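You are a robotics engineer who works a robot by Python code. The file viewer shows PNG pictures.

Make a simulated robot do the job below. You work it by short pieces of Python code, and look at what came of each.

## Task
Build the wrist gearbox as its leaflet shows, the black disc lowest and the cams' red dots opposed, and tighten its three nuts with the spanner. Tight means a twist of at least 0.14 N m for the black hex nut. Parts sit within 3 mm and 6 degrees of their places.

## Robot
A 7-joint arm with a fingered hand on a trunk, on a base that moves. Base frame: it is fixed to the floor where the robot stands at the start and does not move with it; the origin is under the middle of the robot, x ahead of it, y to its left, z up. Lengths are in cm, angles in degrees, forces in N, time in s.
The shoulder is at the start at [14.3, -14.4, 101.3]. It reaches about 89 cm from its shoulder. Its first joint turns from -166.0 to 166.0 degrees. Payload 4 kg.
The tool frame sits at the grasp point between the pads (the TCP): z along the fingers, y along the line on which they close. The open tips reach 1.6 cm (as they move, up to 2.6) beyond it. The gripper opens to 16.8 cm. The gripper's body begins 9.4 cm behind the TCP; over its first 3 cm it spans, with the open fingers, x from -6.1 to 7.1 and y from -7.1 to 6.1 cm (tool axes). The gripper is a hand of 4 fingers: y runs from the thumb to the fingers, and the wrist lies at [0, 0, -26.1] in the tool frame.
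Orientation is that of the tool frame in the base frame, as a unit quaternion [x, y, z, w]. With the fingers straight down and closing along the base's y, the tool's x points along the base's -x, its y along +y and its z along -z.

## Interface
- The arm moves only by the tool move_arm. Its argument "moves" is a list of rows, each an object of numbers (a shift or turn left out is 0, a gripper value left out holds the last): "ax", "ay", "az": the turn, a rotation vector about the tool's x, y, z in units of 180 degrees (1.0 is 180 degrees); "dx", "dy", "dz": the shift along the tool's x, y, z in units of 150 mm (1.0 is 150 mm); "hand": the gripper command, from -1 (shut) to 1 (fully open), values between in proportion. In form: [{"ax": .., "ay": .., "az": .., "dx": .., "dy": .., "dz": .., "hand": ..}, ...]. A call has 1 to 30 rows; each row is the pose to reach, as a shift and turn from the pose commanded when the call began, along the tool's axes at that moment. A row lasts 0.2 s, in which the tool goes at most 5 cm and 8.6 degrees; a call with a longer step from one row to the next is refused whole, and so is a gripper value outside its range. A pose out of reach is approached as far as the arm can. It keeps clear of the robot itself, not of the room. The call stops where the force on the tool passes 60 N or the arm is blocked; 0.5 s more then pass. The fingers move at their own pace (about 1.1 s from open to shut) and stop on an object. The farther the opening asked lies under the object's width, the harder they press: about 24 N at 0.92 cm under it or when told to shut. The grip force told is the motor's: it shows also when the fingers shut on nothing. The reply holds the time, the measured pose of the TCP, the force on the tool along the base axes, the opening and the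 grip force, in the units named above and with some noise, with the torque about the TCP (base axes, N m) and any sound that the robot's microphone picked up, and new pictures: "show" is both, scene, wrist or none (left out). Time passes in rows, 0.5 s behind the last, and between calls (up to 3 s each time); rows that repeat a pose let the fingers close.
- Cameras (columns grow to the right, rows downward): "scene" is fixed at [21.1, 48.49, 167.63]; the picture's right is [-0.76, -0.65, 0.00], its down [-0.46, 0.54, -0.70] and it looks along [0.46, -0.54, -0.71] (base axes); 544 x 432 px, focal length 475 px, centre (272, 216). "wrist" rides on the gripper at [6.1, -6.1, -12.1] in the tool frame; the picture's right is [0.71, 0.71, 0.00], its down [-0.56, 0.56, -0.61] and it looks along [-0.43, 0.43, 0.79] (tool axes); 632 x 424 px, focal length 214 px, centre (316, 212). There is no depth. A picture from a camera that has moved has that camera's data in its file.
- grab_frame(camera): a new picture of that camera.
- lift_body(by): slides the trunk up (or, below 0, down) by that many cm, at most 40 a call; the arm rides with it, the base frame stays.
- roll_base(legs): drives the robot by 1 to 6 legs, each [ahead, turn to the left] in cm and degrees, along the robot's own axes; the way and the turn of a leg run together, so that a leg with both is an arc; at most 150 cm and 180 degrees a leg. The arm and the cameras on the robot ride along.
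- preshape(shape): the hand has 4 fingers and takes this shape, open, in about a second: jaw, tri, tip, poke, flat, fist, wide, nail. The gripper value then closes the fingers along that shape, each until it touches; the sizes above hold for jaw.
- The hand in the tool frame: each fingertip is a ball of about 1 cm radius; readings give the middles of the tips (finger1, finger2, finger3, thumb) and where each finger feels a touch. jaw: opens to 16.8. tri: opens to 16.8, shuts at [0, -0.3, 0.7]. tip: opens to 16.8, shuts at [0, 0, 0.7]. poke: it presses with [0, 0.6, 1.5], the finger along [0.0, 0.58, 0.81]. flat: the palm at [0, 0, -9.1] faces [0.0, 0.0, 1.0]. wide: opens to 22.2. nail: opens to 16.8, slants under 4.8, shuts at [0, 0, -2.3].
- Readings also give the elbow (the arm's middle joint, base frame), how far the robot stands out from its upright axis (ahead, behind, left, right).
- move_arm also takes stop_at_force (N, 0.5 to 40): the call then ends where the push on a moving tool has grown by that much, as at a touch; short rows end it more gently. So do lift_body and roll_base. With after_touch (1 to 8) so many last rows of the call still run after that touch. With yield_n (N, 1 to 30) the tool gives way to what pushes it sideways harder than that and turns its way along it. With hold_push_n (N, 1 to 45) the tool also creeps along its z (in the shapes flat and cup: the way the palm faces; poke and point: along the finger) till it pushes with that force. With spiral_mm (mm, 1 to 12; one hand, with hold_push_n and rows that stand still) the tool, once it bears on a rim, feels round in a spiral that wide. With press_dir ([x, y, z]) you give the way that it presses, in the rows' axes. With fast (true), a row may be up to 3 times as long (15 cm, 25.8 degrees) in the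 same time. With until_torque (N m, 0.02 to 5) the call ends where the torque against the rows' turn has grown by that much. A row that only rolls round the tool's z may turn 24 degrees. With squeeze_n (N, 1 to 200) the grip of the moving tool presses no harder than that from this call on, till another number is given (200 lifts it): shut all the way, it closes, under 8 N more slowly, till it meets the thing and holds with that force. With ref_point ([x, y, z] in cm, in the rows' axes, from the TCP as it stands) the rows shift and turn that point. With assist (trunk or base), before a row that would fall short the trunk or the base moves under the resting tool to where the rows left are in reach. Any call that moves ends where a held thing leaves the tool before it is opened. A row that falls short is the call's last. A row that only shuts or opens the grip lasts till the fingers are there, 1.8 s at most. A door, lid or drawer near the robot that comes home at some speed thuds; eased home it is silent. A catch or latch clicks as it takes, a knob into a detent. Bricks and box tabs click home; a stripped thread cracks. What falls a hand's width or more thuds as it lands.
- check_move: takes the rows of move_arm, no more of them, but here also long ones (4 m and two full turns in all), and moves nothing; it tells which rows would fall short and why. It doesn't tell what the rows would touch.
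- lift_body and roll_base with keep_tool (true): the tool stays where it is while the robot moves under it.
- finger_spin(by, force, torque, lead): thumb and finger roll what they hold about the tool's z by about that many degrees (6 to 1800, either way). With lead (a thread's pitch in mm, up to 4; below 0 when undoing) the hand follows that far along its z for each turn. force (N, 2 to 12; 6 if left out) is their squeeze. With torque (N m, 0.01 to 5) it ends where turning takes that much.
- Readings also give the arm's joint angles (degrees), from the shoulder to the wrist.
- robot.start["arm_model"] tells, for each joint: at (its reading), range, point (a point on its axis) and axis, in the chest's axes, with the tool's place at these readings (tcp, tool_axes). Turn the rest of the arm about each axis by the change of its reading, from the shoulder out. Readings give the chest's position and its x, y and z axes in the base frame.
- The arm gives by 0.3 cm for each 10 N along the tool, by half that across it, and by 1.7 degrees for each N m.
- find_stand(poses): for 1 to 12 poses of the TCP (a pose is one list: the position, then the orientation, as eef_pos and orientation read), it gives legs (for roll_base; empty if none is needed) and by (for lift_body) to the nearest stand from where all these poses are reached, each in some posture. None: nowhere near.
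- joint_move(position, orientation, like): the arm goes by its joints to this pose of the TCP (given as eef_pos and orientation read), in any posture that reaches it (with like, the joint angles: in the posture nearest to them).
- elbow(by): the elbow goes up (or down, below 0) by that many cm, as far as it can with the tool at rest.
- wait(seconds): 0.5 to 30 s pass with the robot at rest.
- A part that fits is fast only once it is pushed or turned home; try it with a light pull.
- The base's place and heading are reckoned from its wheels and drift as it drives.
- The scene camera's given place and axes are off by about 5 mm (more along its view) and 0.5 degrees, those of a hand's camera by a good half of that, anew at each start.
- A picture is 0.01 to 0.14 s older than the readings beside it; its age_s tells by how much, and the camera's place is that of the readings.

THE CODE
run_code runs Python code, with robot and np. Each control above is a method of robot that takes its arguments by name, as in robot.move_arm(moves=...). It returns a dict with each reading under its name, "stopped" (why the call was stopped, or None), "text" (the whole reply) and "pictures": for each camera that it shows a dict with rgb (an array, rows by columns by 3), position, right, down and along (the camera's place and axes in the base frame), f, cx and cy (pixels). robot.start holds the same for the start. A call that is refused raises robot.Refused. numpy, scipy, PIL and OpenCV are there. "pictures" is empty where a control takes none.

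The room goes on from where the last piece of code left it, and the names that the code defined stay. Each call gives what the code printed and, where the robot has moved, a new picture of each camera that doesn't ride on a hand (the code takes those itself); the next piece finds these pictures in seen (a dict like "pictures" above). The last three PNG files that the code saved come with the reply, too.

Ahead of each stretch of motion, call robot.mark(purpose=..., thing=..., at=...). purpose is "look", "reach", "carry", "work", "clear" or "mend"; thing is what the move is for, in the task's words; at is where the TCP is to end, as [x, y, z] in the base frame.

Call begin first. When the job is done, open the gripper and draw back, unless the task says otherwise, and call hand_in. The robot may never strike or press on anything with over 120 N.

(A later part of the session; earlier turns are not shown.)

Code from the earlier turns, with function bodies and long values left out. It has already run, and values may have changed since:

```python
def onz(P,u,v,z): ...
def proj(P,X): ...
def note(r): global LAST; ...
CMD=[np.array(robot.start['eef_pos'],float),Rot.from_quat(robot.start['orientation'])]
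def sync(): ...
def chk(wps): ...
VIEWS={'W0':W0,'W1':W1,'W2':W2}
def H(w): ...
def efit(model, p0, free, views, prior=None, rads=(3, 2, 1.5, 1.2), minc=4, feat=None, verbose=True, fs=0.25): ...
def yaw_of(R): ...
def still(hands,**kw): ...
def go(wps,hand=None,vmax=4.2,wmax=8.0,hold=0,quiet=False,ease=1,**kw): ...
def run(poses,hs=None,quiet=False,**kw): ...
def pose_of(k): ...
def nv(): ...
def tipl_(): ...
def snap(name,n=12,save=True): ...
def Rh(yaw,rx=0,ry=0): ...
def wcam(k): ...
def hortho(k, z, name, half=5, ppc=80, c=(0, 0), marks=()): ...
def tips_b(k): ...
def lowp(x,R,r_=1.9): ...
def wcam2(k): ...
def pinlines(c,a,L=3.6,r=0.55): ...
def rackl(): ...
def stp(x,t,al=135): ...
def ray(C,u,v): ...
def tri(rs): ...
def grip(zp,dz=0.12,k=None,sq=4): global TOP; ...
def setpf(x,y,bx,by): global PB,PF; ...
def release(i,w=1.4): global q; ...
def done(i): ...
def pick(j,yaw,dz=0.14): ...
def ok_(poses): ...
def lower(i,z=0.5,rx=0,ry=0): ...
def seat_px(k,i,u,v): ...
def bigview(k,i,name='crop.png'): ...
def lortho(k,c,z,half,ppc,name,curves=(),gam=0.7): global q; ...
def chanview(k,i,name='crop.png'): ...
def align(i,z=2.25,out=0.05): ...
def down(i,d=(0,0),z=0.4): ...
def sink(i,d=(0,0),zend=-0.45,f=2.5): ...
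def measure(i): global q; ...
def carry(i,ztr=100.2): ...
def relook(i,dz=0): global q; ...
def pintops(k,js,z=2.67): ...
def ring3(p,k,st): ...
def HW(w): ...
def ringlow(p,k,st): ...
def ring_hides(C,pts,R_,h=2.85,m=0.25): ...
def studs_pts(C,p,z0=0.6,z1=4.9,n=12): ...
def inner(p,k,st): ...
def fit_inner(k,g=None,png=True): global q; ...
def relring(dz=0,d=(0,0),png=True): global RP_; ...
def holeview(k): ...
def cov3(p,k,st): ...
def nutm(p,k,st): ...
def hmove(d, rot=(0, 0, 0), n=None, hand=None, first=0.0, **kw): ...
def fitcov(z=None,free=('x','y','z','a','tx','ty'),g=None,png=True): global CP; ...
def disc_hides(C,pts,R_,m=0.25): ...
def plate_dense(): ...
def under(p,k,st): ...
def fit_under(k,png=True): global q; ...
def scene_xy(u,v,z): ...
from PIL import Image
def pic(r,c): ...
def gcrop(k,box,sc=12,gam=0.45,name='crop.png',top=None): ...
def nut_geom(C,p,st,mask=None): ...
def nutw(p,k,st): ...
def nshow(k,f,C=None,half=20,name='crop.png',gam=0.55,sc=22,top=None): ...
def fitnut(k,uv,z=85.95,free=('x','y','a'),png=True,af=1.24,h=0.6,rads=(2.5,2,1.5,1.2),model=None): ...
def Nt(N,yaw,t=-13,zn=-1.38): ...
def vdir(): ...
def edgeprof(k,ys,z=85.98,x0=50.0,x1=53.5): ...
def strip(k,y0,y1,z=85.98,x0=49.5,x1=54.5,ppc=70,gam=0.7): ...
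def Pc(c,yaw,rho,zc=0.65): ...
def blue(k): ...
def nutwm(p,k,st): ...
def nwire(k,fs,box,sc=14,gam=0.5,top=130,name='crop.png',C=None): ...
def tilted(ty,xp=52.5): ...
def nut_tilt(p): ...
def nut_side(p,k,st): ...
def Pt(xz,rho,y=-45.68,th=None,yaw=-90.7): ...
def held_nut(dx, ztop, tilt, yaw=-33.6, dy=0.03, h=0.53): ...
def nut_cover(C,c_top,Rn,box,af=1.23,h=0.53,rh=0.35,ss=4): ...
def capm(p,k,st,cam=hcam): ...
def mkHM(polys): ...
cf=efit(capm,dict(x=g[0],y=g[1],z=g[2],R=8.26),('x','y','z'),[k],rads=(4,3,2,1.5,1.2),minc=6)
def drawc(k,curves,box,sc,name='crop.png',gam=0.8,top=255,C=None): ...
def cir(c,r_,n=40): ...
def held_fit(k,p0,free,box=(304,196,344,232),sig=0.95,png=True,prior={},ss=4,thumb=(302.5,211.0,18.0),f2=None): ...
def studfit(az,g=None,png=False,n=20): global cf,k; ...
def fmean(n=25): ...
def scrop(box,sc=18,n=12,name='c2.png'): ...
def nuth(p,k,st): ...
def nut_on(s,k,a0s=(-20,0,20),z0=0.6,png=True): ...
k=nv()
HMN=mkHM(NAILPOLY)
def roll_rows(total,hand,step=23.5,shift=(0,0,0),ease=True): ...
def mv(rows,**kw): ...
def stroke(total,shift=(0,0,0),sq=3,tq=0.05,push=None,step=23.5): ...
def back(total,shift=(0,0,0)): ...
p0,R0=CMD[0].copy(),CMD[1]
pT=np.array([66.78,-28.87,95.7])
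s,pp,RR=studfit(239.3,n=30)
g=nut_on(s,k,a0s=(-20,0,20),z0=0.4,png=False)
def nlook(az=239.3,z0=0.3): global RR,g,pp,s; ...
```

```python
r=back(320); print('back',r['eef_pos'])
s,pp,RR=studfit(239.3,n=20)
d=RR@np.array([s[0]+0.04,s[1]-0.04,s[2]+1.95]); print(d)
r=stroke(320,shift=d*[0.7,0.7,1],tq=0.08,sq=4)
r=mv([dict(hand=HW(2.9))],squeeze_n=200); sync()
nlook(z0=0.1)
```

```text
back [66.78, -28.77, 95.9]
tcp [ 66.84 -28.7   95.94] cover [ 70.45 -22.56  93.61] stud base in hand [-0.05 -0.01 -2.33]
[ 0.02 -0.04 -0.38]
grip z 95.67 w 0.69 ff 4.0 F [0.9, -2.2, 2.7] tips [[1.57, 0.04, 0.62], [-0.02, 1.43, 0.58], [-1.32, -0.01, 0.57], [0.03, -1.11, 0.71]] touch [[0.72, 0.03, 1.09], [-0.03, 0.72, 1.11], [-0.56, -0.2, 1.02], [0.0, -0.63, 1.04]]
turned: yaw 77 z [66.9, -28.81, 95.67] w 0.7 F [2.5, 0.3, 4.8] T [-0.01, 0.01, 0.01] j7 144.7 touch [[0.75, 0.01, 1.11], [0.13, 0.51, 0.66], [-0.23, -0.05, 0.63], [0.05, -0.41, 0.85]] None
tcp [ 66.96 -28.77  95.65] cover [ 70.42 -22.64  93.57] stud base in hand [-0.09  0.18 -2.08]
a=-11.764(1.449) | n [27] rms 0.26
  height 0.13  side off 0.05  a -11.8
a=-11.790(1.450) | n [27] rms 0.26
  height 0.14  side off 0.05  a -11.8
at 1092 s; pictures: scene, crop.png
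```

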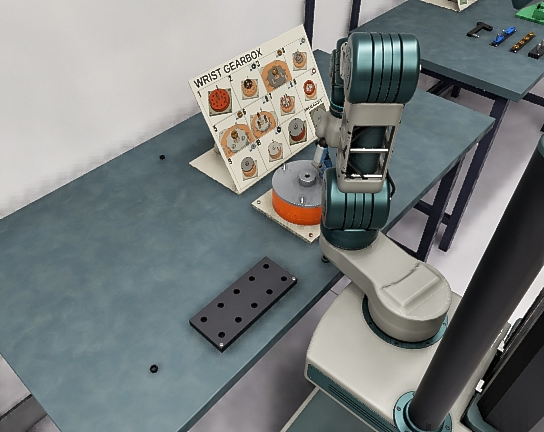

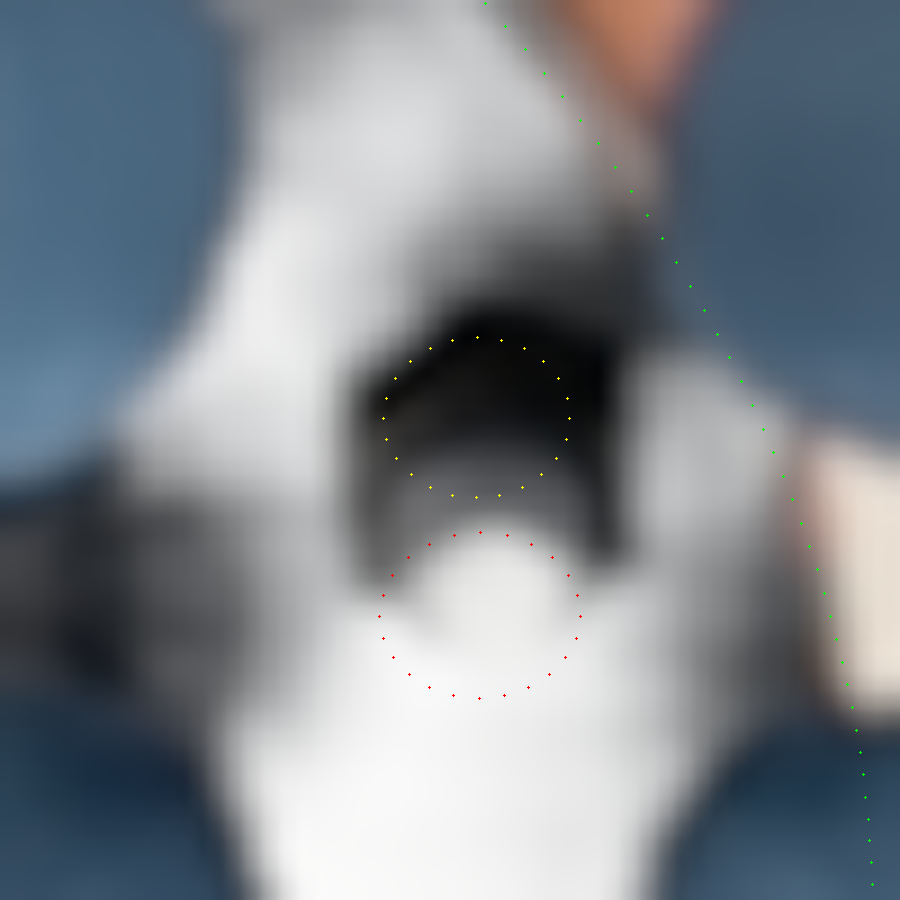

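```python
r=back(320); print('back',r['eef_pos'])
s,pp,RR=studfit(239.3,n=20)
d=RR@np.array([s[0]+0.04,s[1]-0.04,s[2]+1.80]); print(d)
r=stroke(320,shift=d*[0.7,0.7,1],tq=0.08,sq=4)
r=mv([dict(hand=HW(2.9))],squeeze_n=200); sync()
nlook(z0=0.05)
```

```text
back [66.76, -28.81, 95.72]
tcp [ 66.85 -28.83  95.65] cover [ 70.38 -22.5   93.6 ] stud base in hand [-0.01  0.2  -2.05]
[-0.07  0.15 -0.25]
grip z 95.6 w 0.89 ff 2.8 F [0.2, -0.5, 6.1] tips [[1.45, 0.01, 0.68], [-0.04, 1.36, 0.71], [-1.28, 0.02, 0.73], [-0.02, -1.56, 0.66]] touch [[0.78, 0.01, 0.98], [0.17, 0.73, 0.99], [-1.07, -0.01, 1.54], [0.16, -1.19, 1.4]]
turned: yaw 77 z [66.81, -28.71, 95.64] w 0.86 F [-1.0, -0.2, 6.3] T [-0.05, 0.02, 0.05] j7 144.0 touch [[0.8, 0.1, 0.94], [0.05, 0.54, 0.91], [-0.49, -0.13, 0.95], [0.03, -0.72, 1.12]] None
tcp [ 66.89 -28.73  95.57] cover [ 70.46 -22.58  93.62] stud base in hand [-0.04  0.09 -1.95]
a=-15.204(1.403) | n [26] rms 0.18
  height -0.00  side off 0.06  a -15.2
a=-15.198(1.402) | n [26] rms 0.18
  height -0.00  side off 0.06  a -15.2
at 1102 s; pictures: scene, crop.png
```

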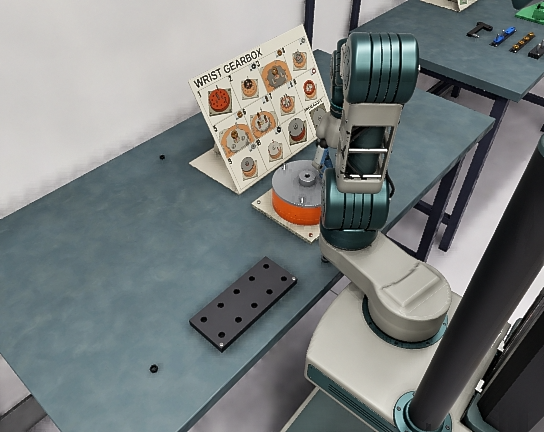

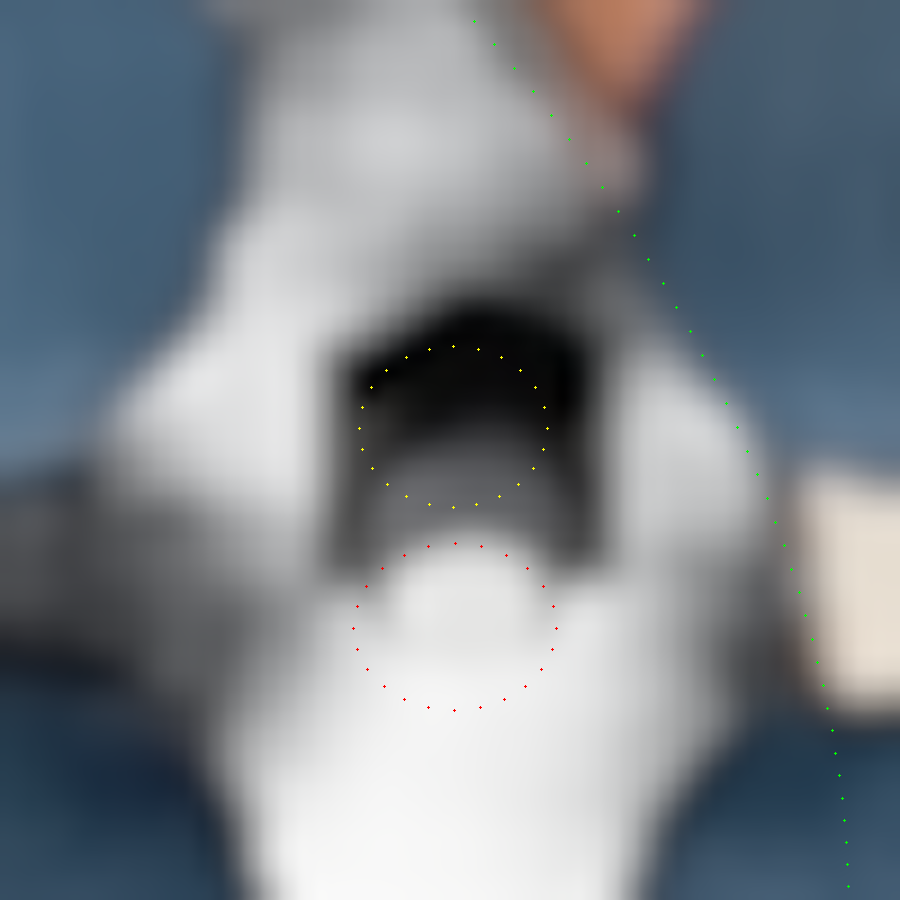

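```python
a_before=g['a']+yaw_of(CMD[1])
r=back(210); print('back',r['eef_pos'])
s,pp,RR=studfit(239.3,n=20)
d=RR@np.array([s[0]+0.04,s[1]-0.04,s[2]+1.80]); print(d)
r=stroke(210,shift=d*[0.6,0.6,0.7],tq=0.08,sq=4,step=20)
r=mv([dict(hand=HW(2.9))],squeeze_n=200); sync()
nlook(z0=0.0); print('world angle before/after',a_before%60,(g['a']+yaw_of(CMD[1]))%60)
```

```text
back [66.81, -28.76, 95.44]
tcp [ 66.82 -28.7   95.39] cover [ 70.61 -22.73  93.54] stud base in hand [ 0.23  0.05 -1.86]
[ 0.09 -0.25 -0.06]
grip z 95.51 w 1.57 ff 3.8 F [0.7, 1.6, 4.8] tips [[1.23, -0.02, 0.59], [-0.02, 1.32, 0.6], [-2.05, -0.04, 0.56], [-0.04, -1.78, 0.63]] touch [[0.99, -0.03, 1.37], [-0.12, 1.11, 1.53], None, None]
turned: yaw 92 z [66.78, -29.04, 95.37] w 1.35 F [-0.7, -1.9, 0.5] T [-0.01, 0.02, -0.03] j7 128.6 touch [[0.52, -0.14, 0.77], [-0.15, 0.45, 0.64], [-0.88, 0.18, 0.88], None] stopped in row 12: the held thing left the tool; the commanded pose is now the measured one
tcp [ 66.86 -28.98  95.53] cover [ 70.37 -22.62  93.68] stud base in hand [ 0.19  0.15 -1.85]
a=-1.890(1.759) | n [28] rms 0.23
  height -0.03  side off 0.06  a -1.9
a=-1.803(1.762) | n [28] rms 0.23
  height -0.03  side off 0.06  a -1.8
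world angle before/after 1.7277702692303336 30.30356712897556
at 1110 s; pictures: scene, crop.png
```

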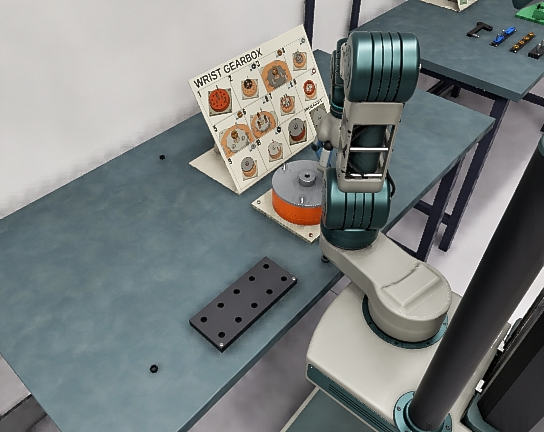

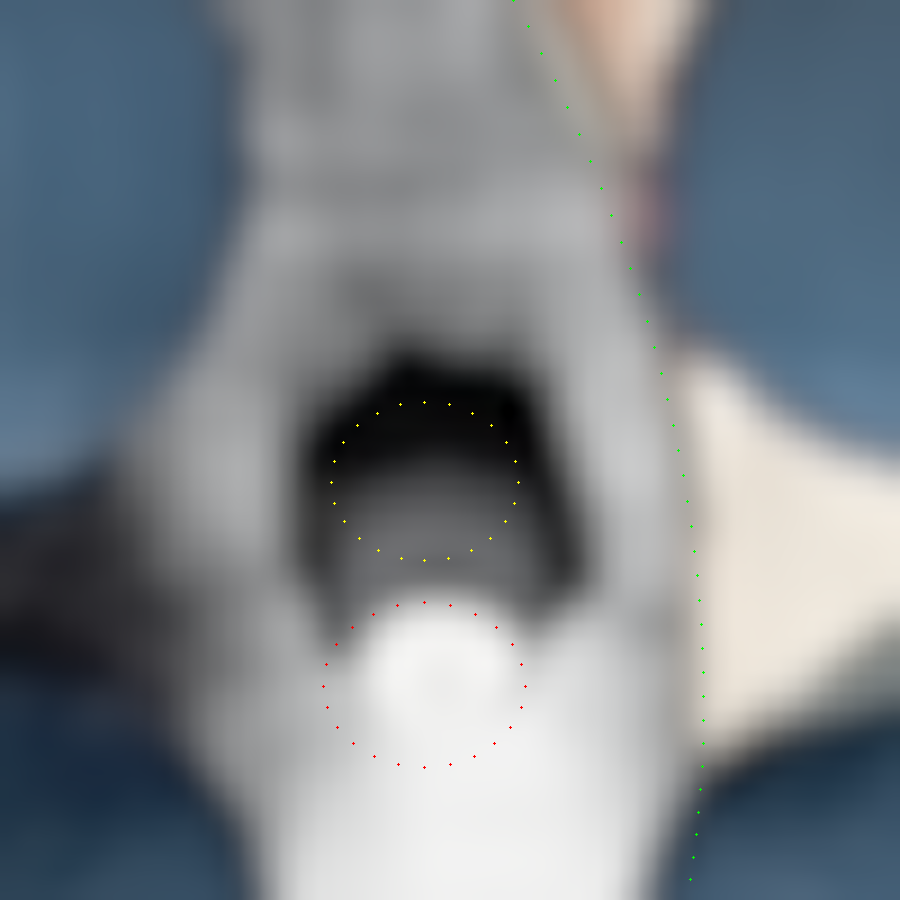

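```python
robot.mark(purpose='reach', thing='black hex nut', at=[63.8,30,87.8])
sync(); p0=CMD[0].copy(); y0=yaw_of(CMD[1]); print(p0,y0)
wps=[(p0+[0,0,2.5],Rh(y0)),(np.array([67,-24,101.5]),Rh(y0+12)),(np.array([66.5,0,101]),Rh(145)),(np.array([64.2,25,97]),Rh(178)),(np.array([63.8,30,92.5]),Rh(180))]
chk(wps)
```

```text
[ 66.81 -29.    95.4 ] 92.10682095084981
every row is in reach
fingertips at the last pose, as now bent (base frame): [[66.4, 30.0, 91.7], [64.0, 27.6, 91.7], [61.6, 30.0, 91.8], [64.1, 32.4, 91.8]]
at 1110 s; pictures: scene
```

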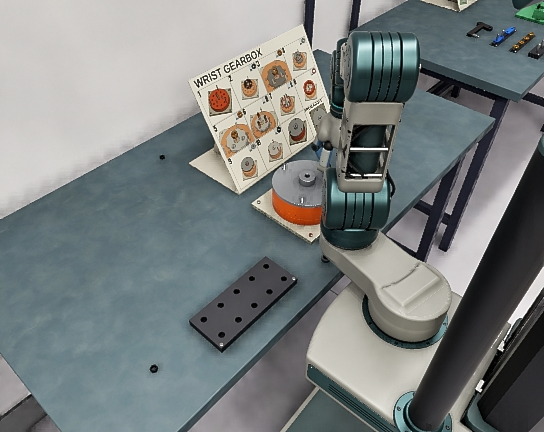

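```python
r=go(wps,hand=HW(5.5))
k=nv(); snap(k,n=16,save=False); P=VIEWS[k]
Image.fromarray(np.uint8(P['rgb'].clip(0,255))).resize((1264,848),Image.LANCZOS).save('w.png')
```

```text
t 1113.9 pos [63.93, 29.89, 92.62] yaw 179.9 tilt 0.3 F [0.4, -0.1, -0.6] T [0.01, -0.01, -0.01] w 5.4 ff 0.1 stop None q [-55.7, 8.0, 6.4, 123.1, 0.4, 50.5, 139.3]
    joints allow a turn about the tool's z of: [40.0, -330.0]
    stops so far: 2, the hardest at 87 N
at 1114 s; pictures: scene, w.png
```

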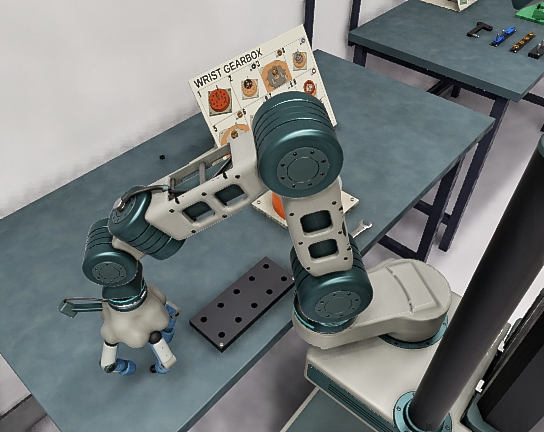

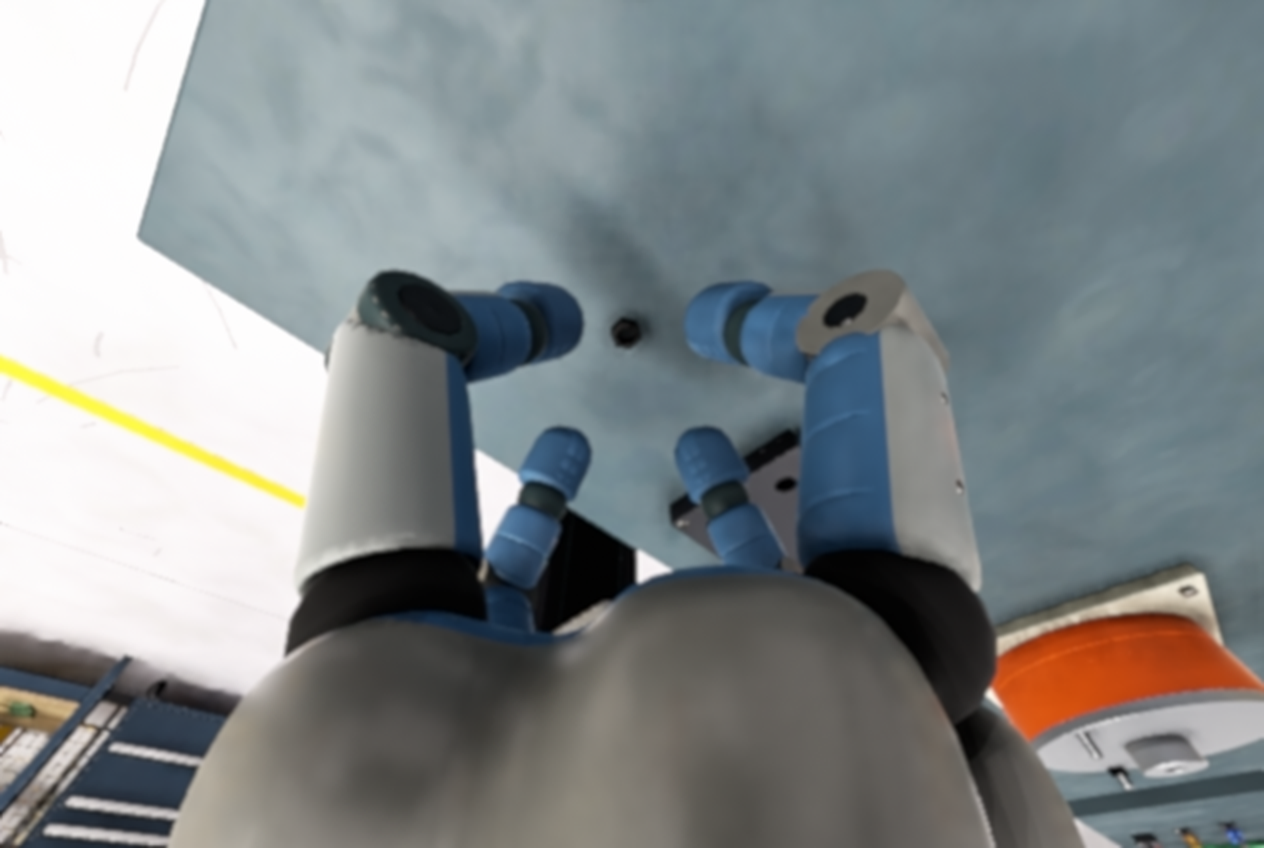

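```python
f=fitnut(k,(313,166),z=85.95,h=0.53,af=1.23)
C=wcam(k)
for uv in ((68.5,118),(102,0.5),(163,176),(0+238,224),(332,283)): print(uv,np.round(onz(C,uv[0],uv[1],85.95),2))
```

```text
x=63.505(0.009) y=29.960(0.008) a=0.142(1.993) | n [30] rms 0.13
x=63.507(0.009) y=29.961(0.008) a=1.922(2.075) | n [30] rms 0.11
x=63.507(0.009) y=29.961(0.008) a=2.099(2.078) | n [30] rms 0.11
(68.5, 118) [52.26 47.26 85.95]
(102, 0.5) [62.15 47.2  85.95]
(163, 176) [52.3  39.61 85.95]
(238, 224) [52.08 30.97 85.95]
(332, 283) [51.86 14.56 85.95]
at 1114 s; pictures: crop.png
```

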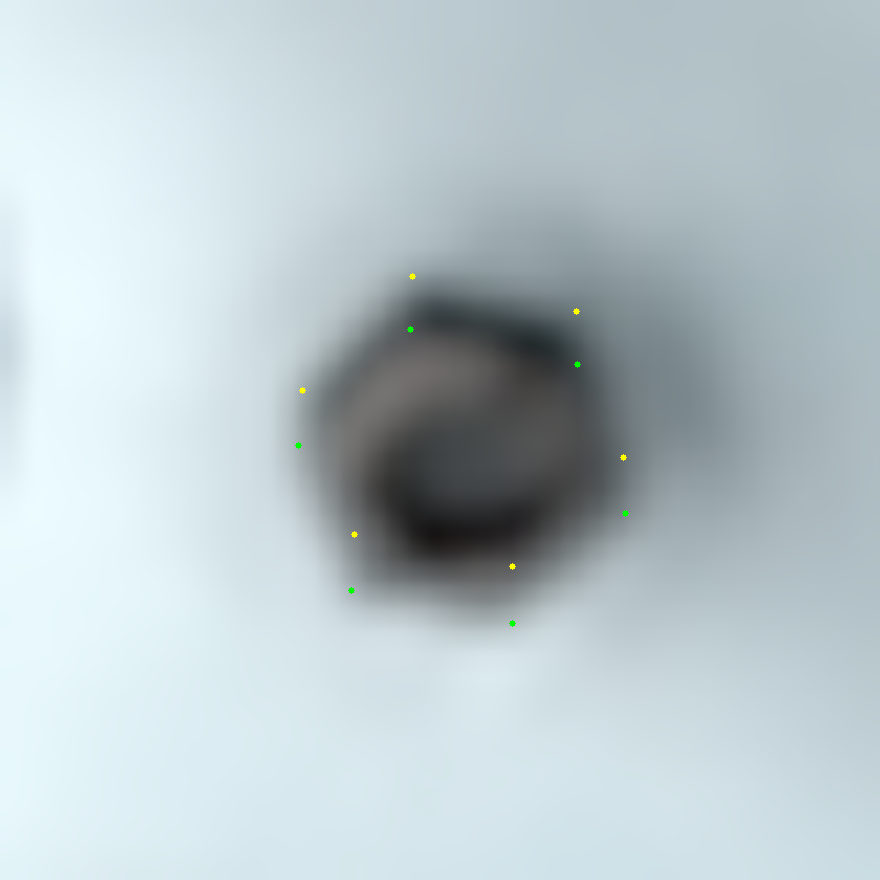

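```python
p0=CMD[0].copy(); pm=pose_of(k)[0]; off=p0-pm
pT=np.array([63.5,29.96,88.05])+off*[1,1,0]
poses=[(p0+(pT-p0)*s_,Rh(180)) for s_ in (0.08,0.28,0.55,0.8,0.95,1)]
r=run(poses,hs=[HW(2.7)]*len(poses))
r=still([-1]*5,hold_push_n=2,squeeze_n=2)
sync(); p0=CMD[0].copy()
robot.mark(purpose='carry', thing='black hex nut', at=[58.5,30,87.8])
if r.get('touch'):
    poses=[(p0+np.array([-5.0*s_,0,-0.03]),Rh(180)) for s_ in (0.05,0.18,0.37,0.58,0.78,0.93,1)]
    r=run(poses,hs=[-1]*len(poses))
```

```text
t 1115.6 pos [63.69, 29.81, 88.0] yaw 179.9 tilt 0.3 F [-0.8, -0.2, -0.6] T [-0.02, -0.01, -0.01] w 2.67 ff 0.1 stop None q [-55.9, 8.1, 12.5, 126.5, 0.3, 41.1, 139.5]
    joints allow a turn about the tool's z of: [40.0, -330.0]
    stops so far: 2, the hardest at 87 N
   tips [[2.42, -0.09, 0.7], [-0.05, 2.3, 0.67], [-2.29, -0.02, 0.71], [0.01, -2.28, 0.73]]
t 1117.6 pos [63.68, 29.81, 88.04] yaw 179.9 tilt 0.3 F [-0.9, -0.3, 3.0] T [0.0, -0.01, -0.03] w 0.46 ff 1.3 stop None q [-55.9, 8.1, 12.4, 126.4, 0.3, 41.1, 139.5]
    mean force: [0.22, 0.08, 1.88]
    touch: [-, -, -, [-0.03, -0.66, 1.05]]
    joints allow a turn about the tool's z of: [40.0, -330.0]
    stops so far: 2, the hardest at 87 N
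t 1119.3 pos [58.6, 29.78, 87.97] yaw 179.8 tilt 0.2 F [1.3, 0.5, 3.4] T [0.0, -0.02, 0.01] w 0.46 ff 1.4 stop None q [-60.3, 7.9, 7.2, 133.7, -0.2, 39.0, 144.4]
    touch: [[0.58, 0.07, 1.05], -, -, [-0.07, -0.56, 0.8]]
    joints allow a turn about the tool's z of: [30.0, -340.0]
    stops so far: 2, the hardest at 87 N
   tips [[1.1, 0.03, 0.74], [0.07, 1.02, 0.71], [-1.24, 0.03, 0.7], [-0.03, -1.21, 0.63]]
at 1119 s; pictures: scene
```

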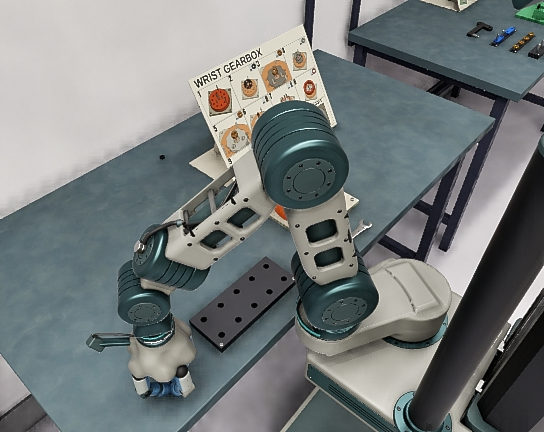

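```python
robot.mark(purpose='reach', thing='black hex nut', at=[58.7,29.9,84.9])
p0=CMD[0].copy()
print(Rh(180,0,8).apply([-1,0,0]))
pre=[(p0+[0,0,0.1],Rh(180)),(p0+[0,0,0.7],Rh(180)),(p0+[0.1,0,1.9],Rh(180,0,2)),(p0+[0.2,0,3.2],Rh(180,0,6)),(p0+[0.2,0,4.0],Rh(180,0,8))]
r=run(pre,hs=[HW(3.5),HW(5),HW(8),HW(12),HW(16)],squeeze_n=200,quiet=True)
r=robot.preshape(shape='nail'); note(r)
k=nv(); snap(k,n=16,save=False)
uv=proj(wcam(k),np.array([[58.6,29.9,86.2]]))[0]
f=fitnut(k,uv,z=85.95,h=0.53,af=1.23); print(pose_of(k)[0],CMD[0])
```

```text
[-0.99  0.   -0.14]
x=58.756(0.008) y=29.789(0.009) a=-55.062(1.736) | n [30] rms 0.16
x=58.760(0.008) y=29.780(0.009) a=3.195(1.844) | n [30] rms 0.14
x=58.760(0.008) y=29.780(0.009) a=3.186(1.844) | n [30] rms 0.14
[58.85 29.84 91.84] [58.88 29.81 92.01]
at 1123 s; pictures: scene, crop.png
```

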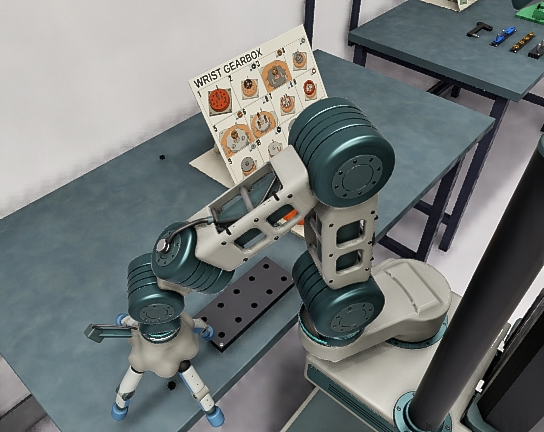

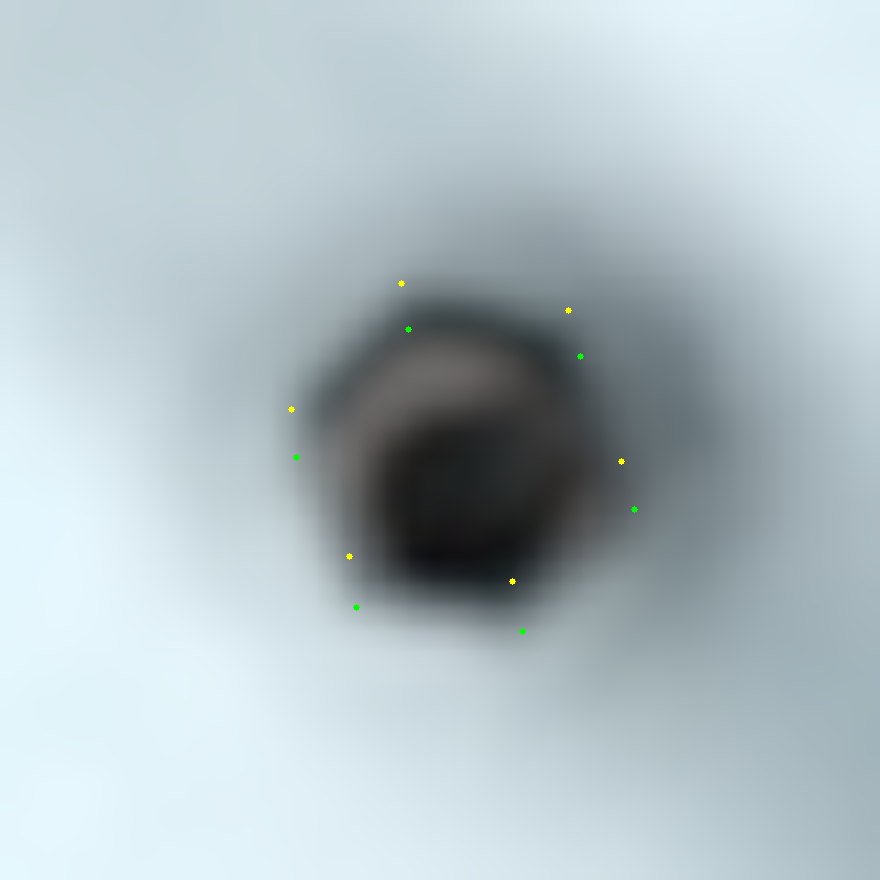

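```python
p0=CMD[0].copy()
pT,RT=Nt([58.80,29.77,87.45],183,8)
ss=[0.03,0.08,0.17,0.3,0.46,0.63,0.8,0.93,1,1]
poses=[(p0+(pT-p0)*s_,Rh(180+3*s_,0,8)) for s_ in ss]
r=run(poses,hs=[H(2.0)]*len(poses))
k=nv(); snap(k,n=16,save=False); gcrop(k,(266,160,366,250),10,0.6)
f=efit(nutwm,dict(f),('x','y'),[k],rads=(2.5,2,1.5,1.2),minc=2)
pp,RR=pose_of(k); nm_=pp+RR@np.array([0,0,1.45]); print('nail mid', nm_, CMD[0], pp)
```

```text
t 1125.1 pos [59.0, 29.94, 85.9] yaw -177.4 tilt 7.6 F [0.7, 0.3, 0.0] T [0.0, 0.04, -0.03] w 2.25 ff 3.0 stop None q [-63.9, 5.7, 8.4, 138.7, 7.2, 28.5, 143.6]
    joints allow a turn about the tool's z of: [30.0, -330.0]
    stops so far: 2, the hardest at 87 N
   tips [[12.39, -0.01, -1.19], [-0.01, 2.19, -2.35], [-12.36, -0.06, -1.25], [-0.04, -2.0, -2.34]]
x=58.809(0.015) y=29.883(0.013) | n [10] rms 0.26
nail mid [58.71 29.99 87.31] [58.99 29.78 86.08] [58.91 30.   85.87]
at 1125 s; pictures: scene, crop.png
```

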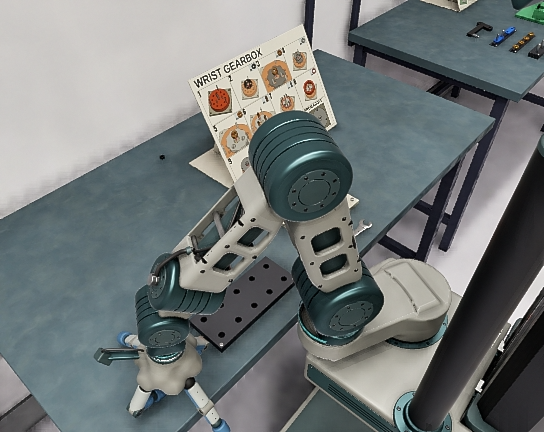

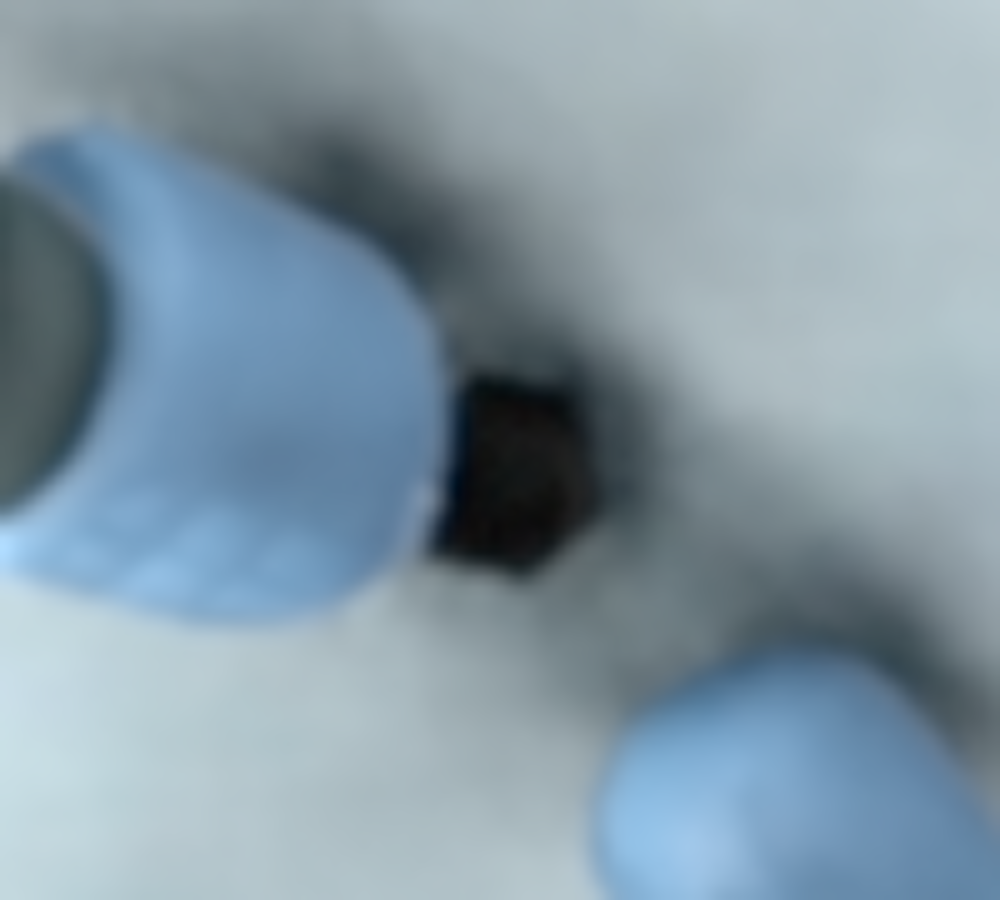

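```python
p0,R0=CMD[0].copy(),CMD[1]
poses=[(p0+np.array(d),R0) for d in ([0.03,-0.04,-0.3],[0.06,-0.07,-0.65],[0.06,-0.07,-0.9],[0.06,-0.07,-1.0])]
r=run(poses,hs=[H(2.0)]*len(poses))
r=still([H(2.0)]*4,hold_push_n=2,press_dir=vdir())
k=nv(); snap(k,n=20,save=False); gcrop(k,(276,180,356,260),12,0.6); kd=k
pp,RR=pose_of(k); print(pp, VIEWS[k]['rd']['fingertips'])
f=efit(nutwm,dict(f),('x','y'),[k],rads=(2.5,2,1.5,1.2),minc=2); print('nail mid',pp+RR@np.array([0,0,1.45]))
```

```text
t 1126.4 pos [59.0, 29.95, 84.99] yaw -177.4 tilt 7.6 F [0.2, 0.1, -0.5] T [0.0, -0.01, 0.01] w 2.03 ff 0.0 stop None q [-63.6, 5.8, 10.4, 139.0, 7.1, 26.2, 143.6]
    joints allow a turn about the tool's z of: [30.0, -330.0]
    stops so far: 2, the hardest at 87 N
   tips [[12.39, -0.01, -1.19], [0.1, 1.97, -2.32], [-12.36, -0.06, -1.25], [0.03, -1.8, -2.38]]
t 1127.3 pos [59.04, 29.8, 84.78] yaw -177.4 tilt 7.6 F [0.3, 0.5, -0.7] T [0.0, 0.01, -0.01] w 2.03 ff 0.0 stop None q [-63.7, 5.8, 10.7, 139.1, 7.0, 25.8, 143.7]
    mean force: [-0.07, -0.09, -0.16]
    joints allow a turn about the tool's z of: [30.0, -330.0]
    stops so far: 2, the hardest at 87 N
[59.07 29.84 84.86] [[12.39, -0.01, -1.19], [0.1, 1.97, -2.32], [-12.36, -0.06, -1.25], [0.03, -1.8, -2.38]]
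x=58.778(0.014) y=29.769(0.011) | n [12] rms 0.29
nail mid [58.87 29.83 86.3 ]
at 1127 s; pictures: scene, crop.png
```

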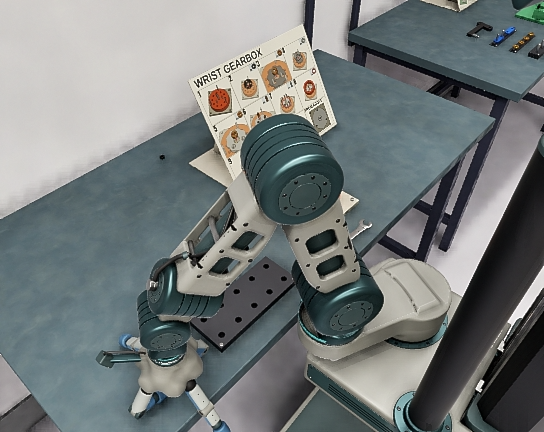

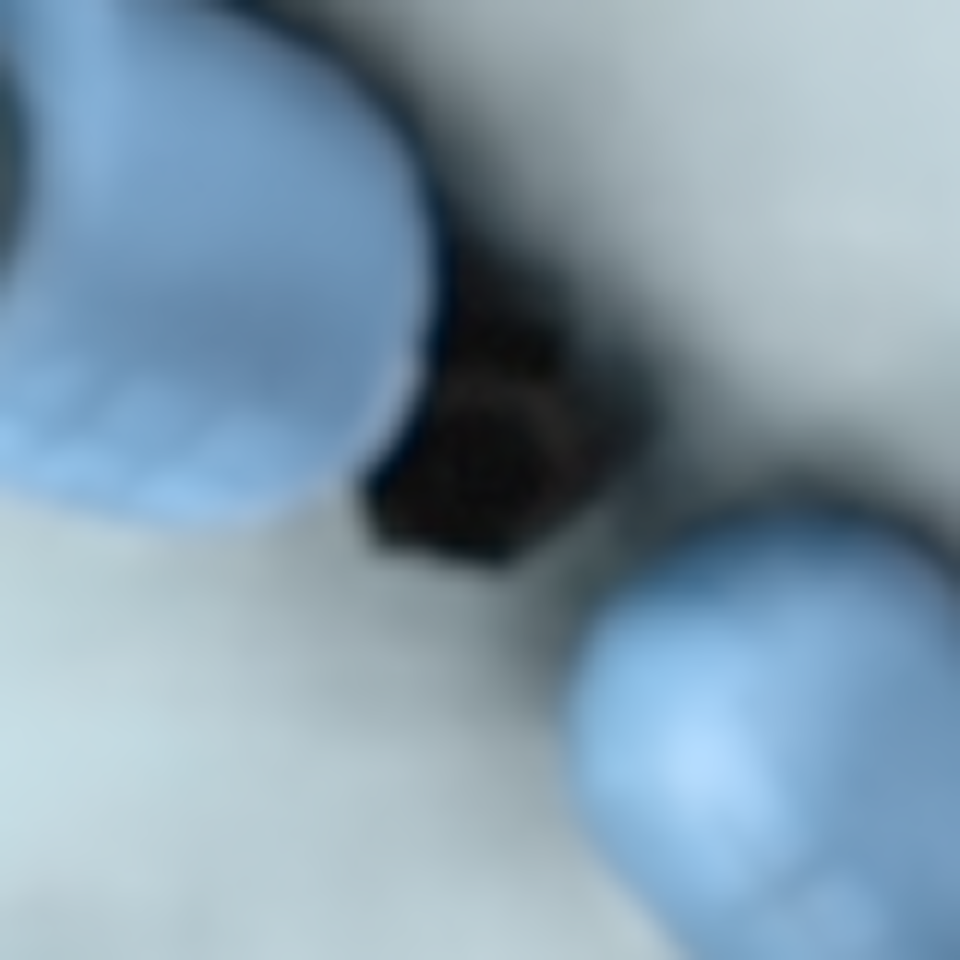

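```python
r=still([-1]*5,squeeze_n=2)
k=nv(); snap(k,n=20,save=False); gcrop(k,(276,180,356,260),12,0.6); print(pose_of(k)[0],VIEWS[k]['rd']['fingertips'])
```

```text
t 1129.1 pos [59.06, 29.79, 84.81] yaw -177.4 tilt 7.6 F [0.5, -0.1, 1.8] T [0.01, 0.0, 0.01] w 0.81 ff 2.1 stop None q [-63.7, 5.8, 10.6, 139.1, 7.0, 25.9, 143.6]
    mean force: [0.15, 0.09, 0.77]
    touch: [-, [-0.04, 0.7, -1.83], -, [-0.15, -0.57, -1.79]]
    joints allow a turn about the tool's z of: [30.0, -330.0]
    stops so far: 2, the hardest at 87 N
[59.08 29.83 84.89] [[11.99, 0.01, -0.85], [0.01, 1.31, -2.39], [-11.69, 0.03, -0.7], [-0.07, -1.31, -2.33]]
at 1129 s; pictures: scene, crop.png
```

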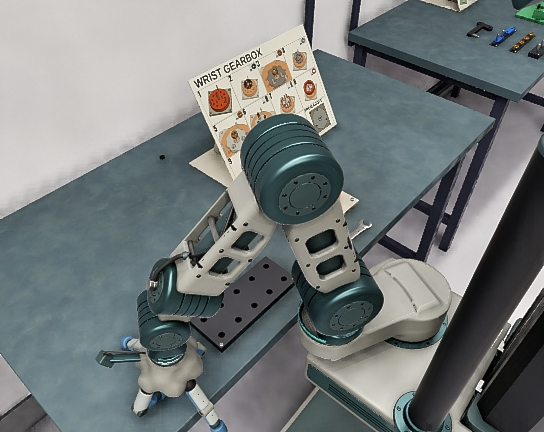

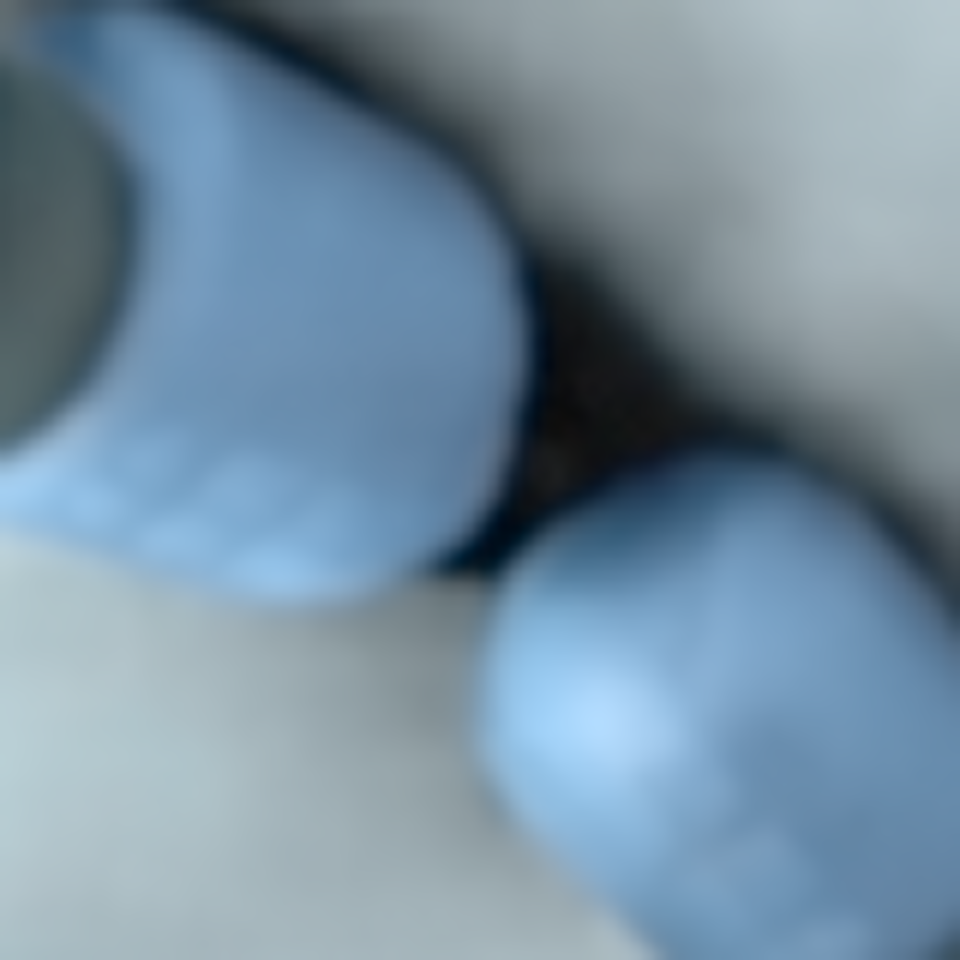

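```python
sync(); p0,R0=CMD[0].copy(),CMD[1]
r=run([(p0+[0,0,0.08],R0),(p0+[0,0,0.16],R0)],hs=[H(1.3)]*2,quiet=True); print(r['eef_pos'],r['grip_width'])
r=still([-1]*4,squeeze_n=2)
k=nv(); snap(k,n=20,save=False); gcrop(k,(276,180,356,260),12,0.6); print(pose_of(k)[0],VIEWS[k]['rd']['fingertips'])
```

```text
[58.99, 29.83, 84.85] 1.35
t 1131.8 pos [59.07, 29.75, 85.01] yaw -177.5 tilt 7.6 F [0.8, 0.2, 2.5] T [0.01, 0.02, -0.03] w 0.66 ff 2.2 stop None q [-63.7, 5.8, 10.4, 139.0, 7.1, 26.2, 143.6]
    mean force: [-0.06, -0.01, 1.64]
    touch: [-, [-0.14, 0.75, -1.74], -, [0.0, -0.57, -1.79]]
    joints allow a turn about the tool's z of: [30.0, -330.0]
    stops so far: 2, the hardest at 87 N
[59.04 29.84 84.93] [[12.0, 0.0, -0.89], [-0.05, 1.18, -2.41], [-11.76, -0.02, -0.65], [-0.03, -1.18, -2.45]]
at 1132 s; pictures: scene, crop.png
```

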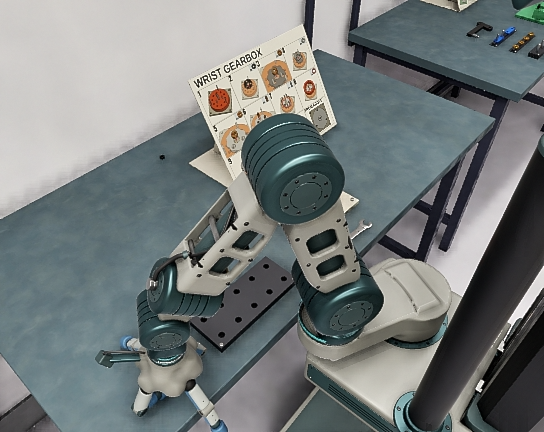

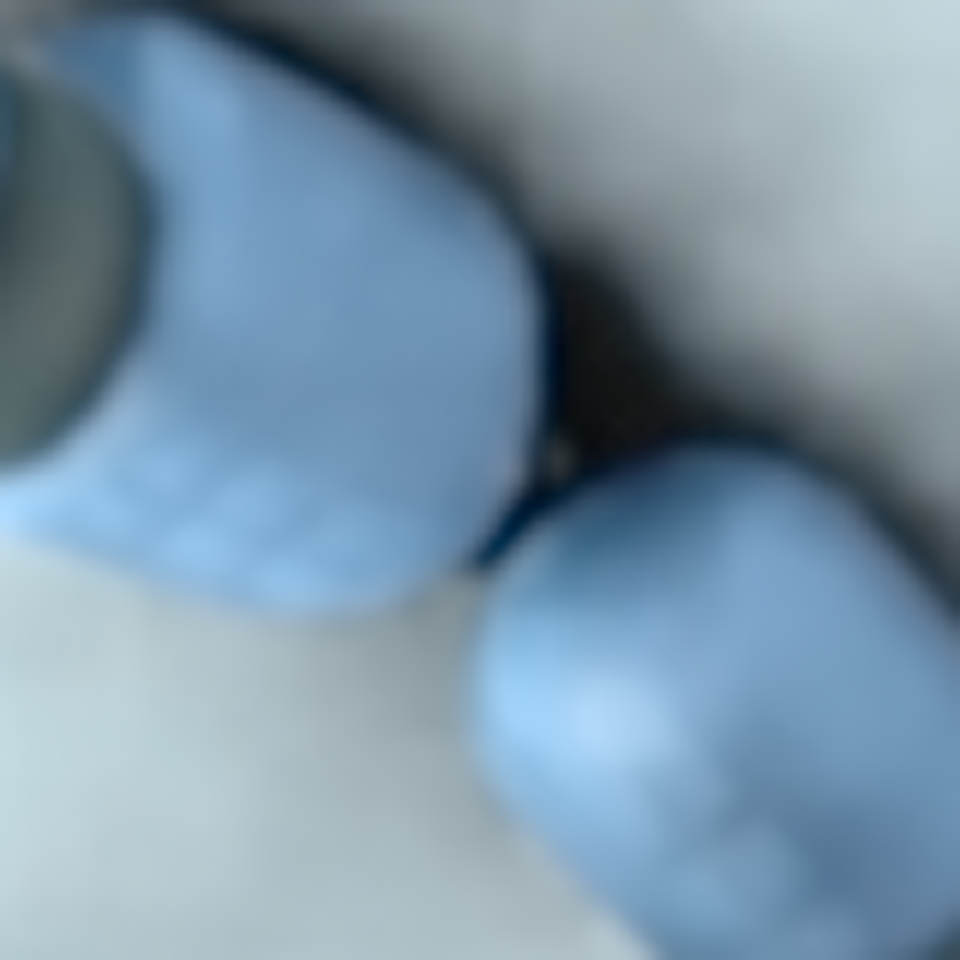

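```python
robot.mark(purpose='carry', thing='black hex nut', at=[67.2,-16.5,94.0])
p0,R0=CMD[0].copy(),CMD[1]
for i,d in enumerate((0.06,0.15,0.35,0.8)):
    r=run([(p0+[0,0,d],R0)]*2,hs=[-1]*2,quiet=True,squeeze_n=3.5)
    print(d, r['eef_pos'][2], 'w',r['grip_width'],'ff',r['finger_force'],'F',r['ft_force'], r['fingertips'][1],r['fingertips'][3], r.get('touch'), r['stopped'])
    if r['stopped'] or not r.get('touch'): break
k=nv(); snap(k,n=16,save=False); gcrop(k,(276,180,356,260),12,0.6); print(pose_of(k)[0])
```

```text
0.06 84.93 w 0.66 ff 3.8 F [0.1, -0.4, 0.8] [-0.05, 1.18, -2.41] [-0.03, -1.18, -2.45] [None, [-0.09, 0.7, -1.61], None, [-0.21, -0.65, -1.67]] None
0.15 85.12 w 0.6 ff 3.7 F [0.6, -0.1, 1.4] [-0.05, 1.18, -2.41] [-0.03, -1.18, -2.45] [[11.03, -0.04, 0.55], [-0.11, 0.79, -1.54], None, [-0.2, -0.64, -1.57]] None
0.35 85.24 w 0.6 ff 3.8 F [-1.1, 0.7, 0.3] [-0.05, 1.18, -2.41] [-0.03, -1.18, -2.45] [None, [-0.16, 0.71, -1.49], None, [-0.17, -0.55, -1.51]] None
0.8 85.68 w 0.6 ff 3.5 F [1.0, 0.2, -0.5] [-0.05, 1.18, -2.41] [-0.03, -1.18, -2.45] [None, [-0.13, 0.69, -1.48], None, [-0.16, -0.59, -1.49]] None
[58.92 29.75 85.7 ]
at 1135 s; pictures: scene, crop.png
```

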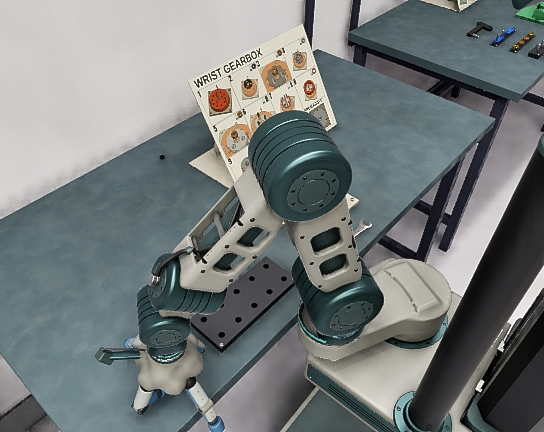

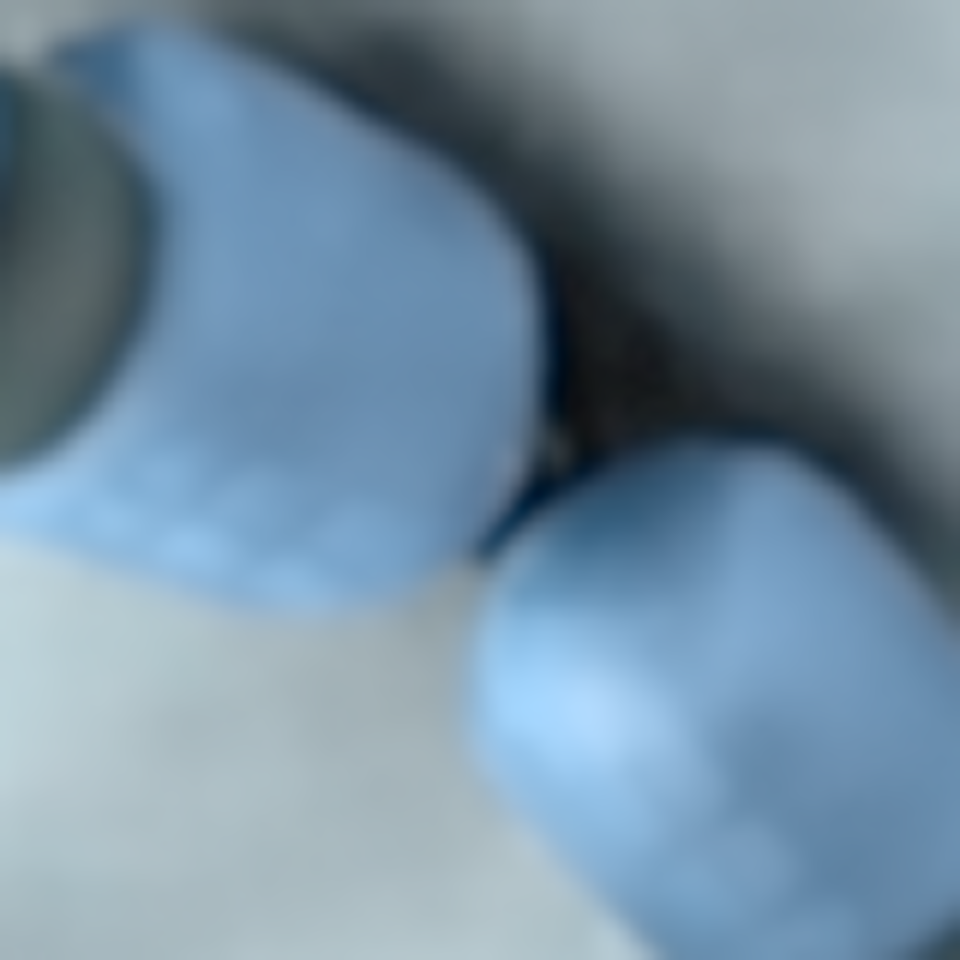

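```python
p0=CMD[0].copy()
wps=[(np.array([60.0,29.3,91.0]),Rh(183,0,6)),(np.array([65,22,98.5]),Rh(186,0,0)),(np.array([67.5,0,100]),Rh(195)),(np.array([67.0,-14.5,98.6]),Rh(200)),(np.array([66.95,-16.35,96.3]),Rh(200))]
print(ok_(wps))
r=go(wps,hand=-1,vmax=3.0,wmax=5)
HM=HMN
s,pp,RR=studfit(119.3,n=40)
P=VIEWS[k]; Image.fromarray(np.uint8(P['rgb'].clip(0,255))).resize((1264,848),Image.LANCZOS).save('w.png')
drawc(k,[(cir(s,0.42,24),(255,255,0)),(cir(s+[0,0,1.45],0.42,24),(255,0,0)),(cir(np.array([cf['x'],cf['y'],cf['z']]),8.26,400),(0,255,0))],(286,165,346,235),14,name='c2.png')
```

```text
True
t 1140.2 pos [67.11, -16.48, 96.09] yaw -159.6 tilt 0.3 F [-0.2, 0.7, -0.5] T [-0.03, -0.03, -0.01] w 0.47 ff 3.5 stop None q [-28.3, 74.5, -9.6, 132.9, -0.5, 56.8, 25.6]
    touch: [-, [-0.04, 0.66, -1.49], -, [-0.13, -0.65, -1.41]]
    joints allow a turn about the tool's z of: [140.0, -200.0]
    stops so far: 2, the hardest at 87 N
tcp [ 67.11 -16.47  96.04] cover [ 70.44 -22.74  93.49] stud base in hand [ 0.18 -0.04 -2.55]
at 1140 s; pictures: scene, w.png, c2.png
```

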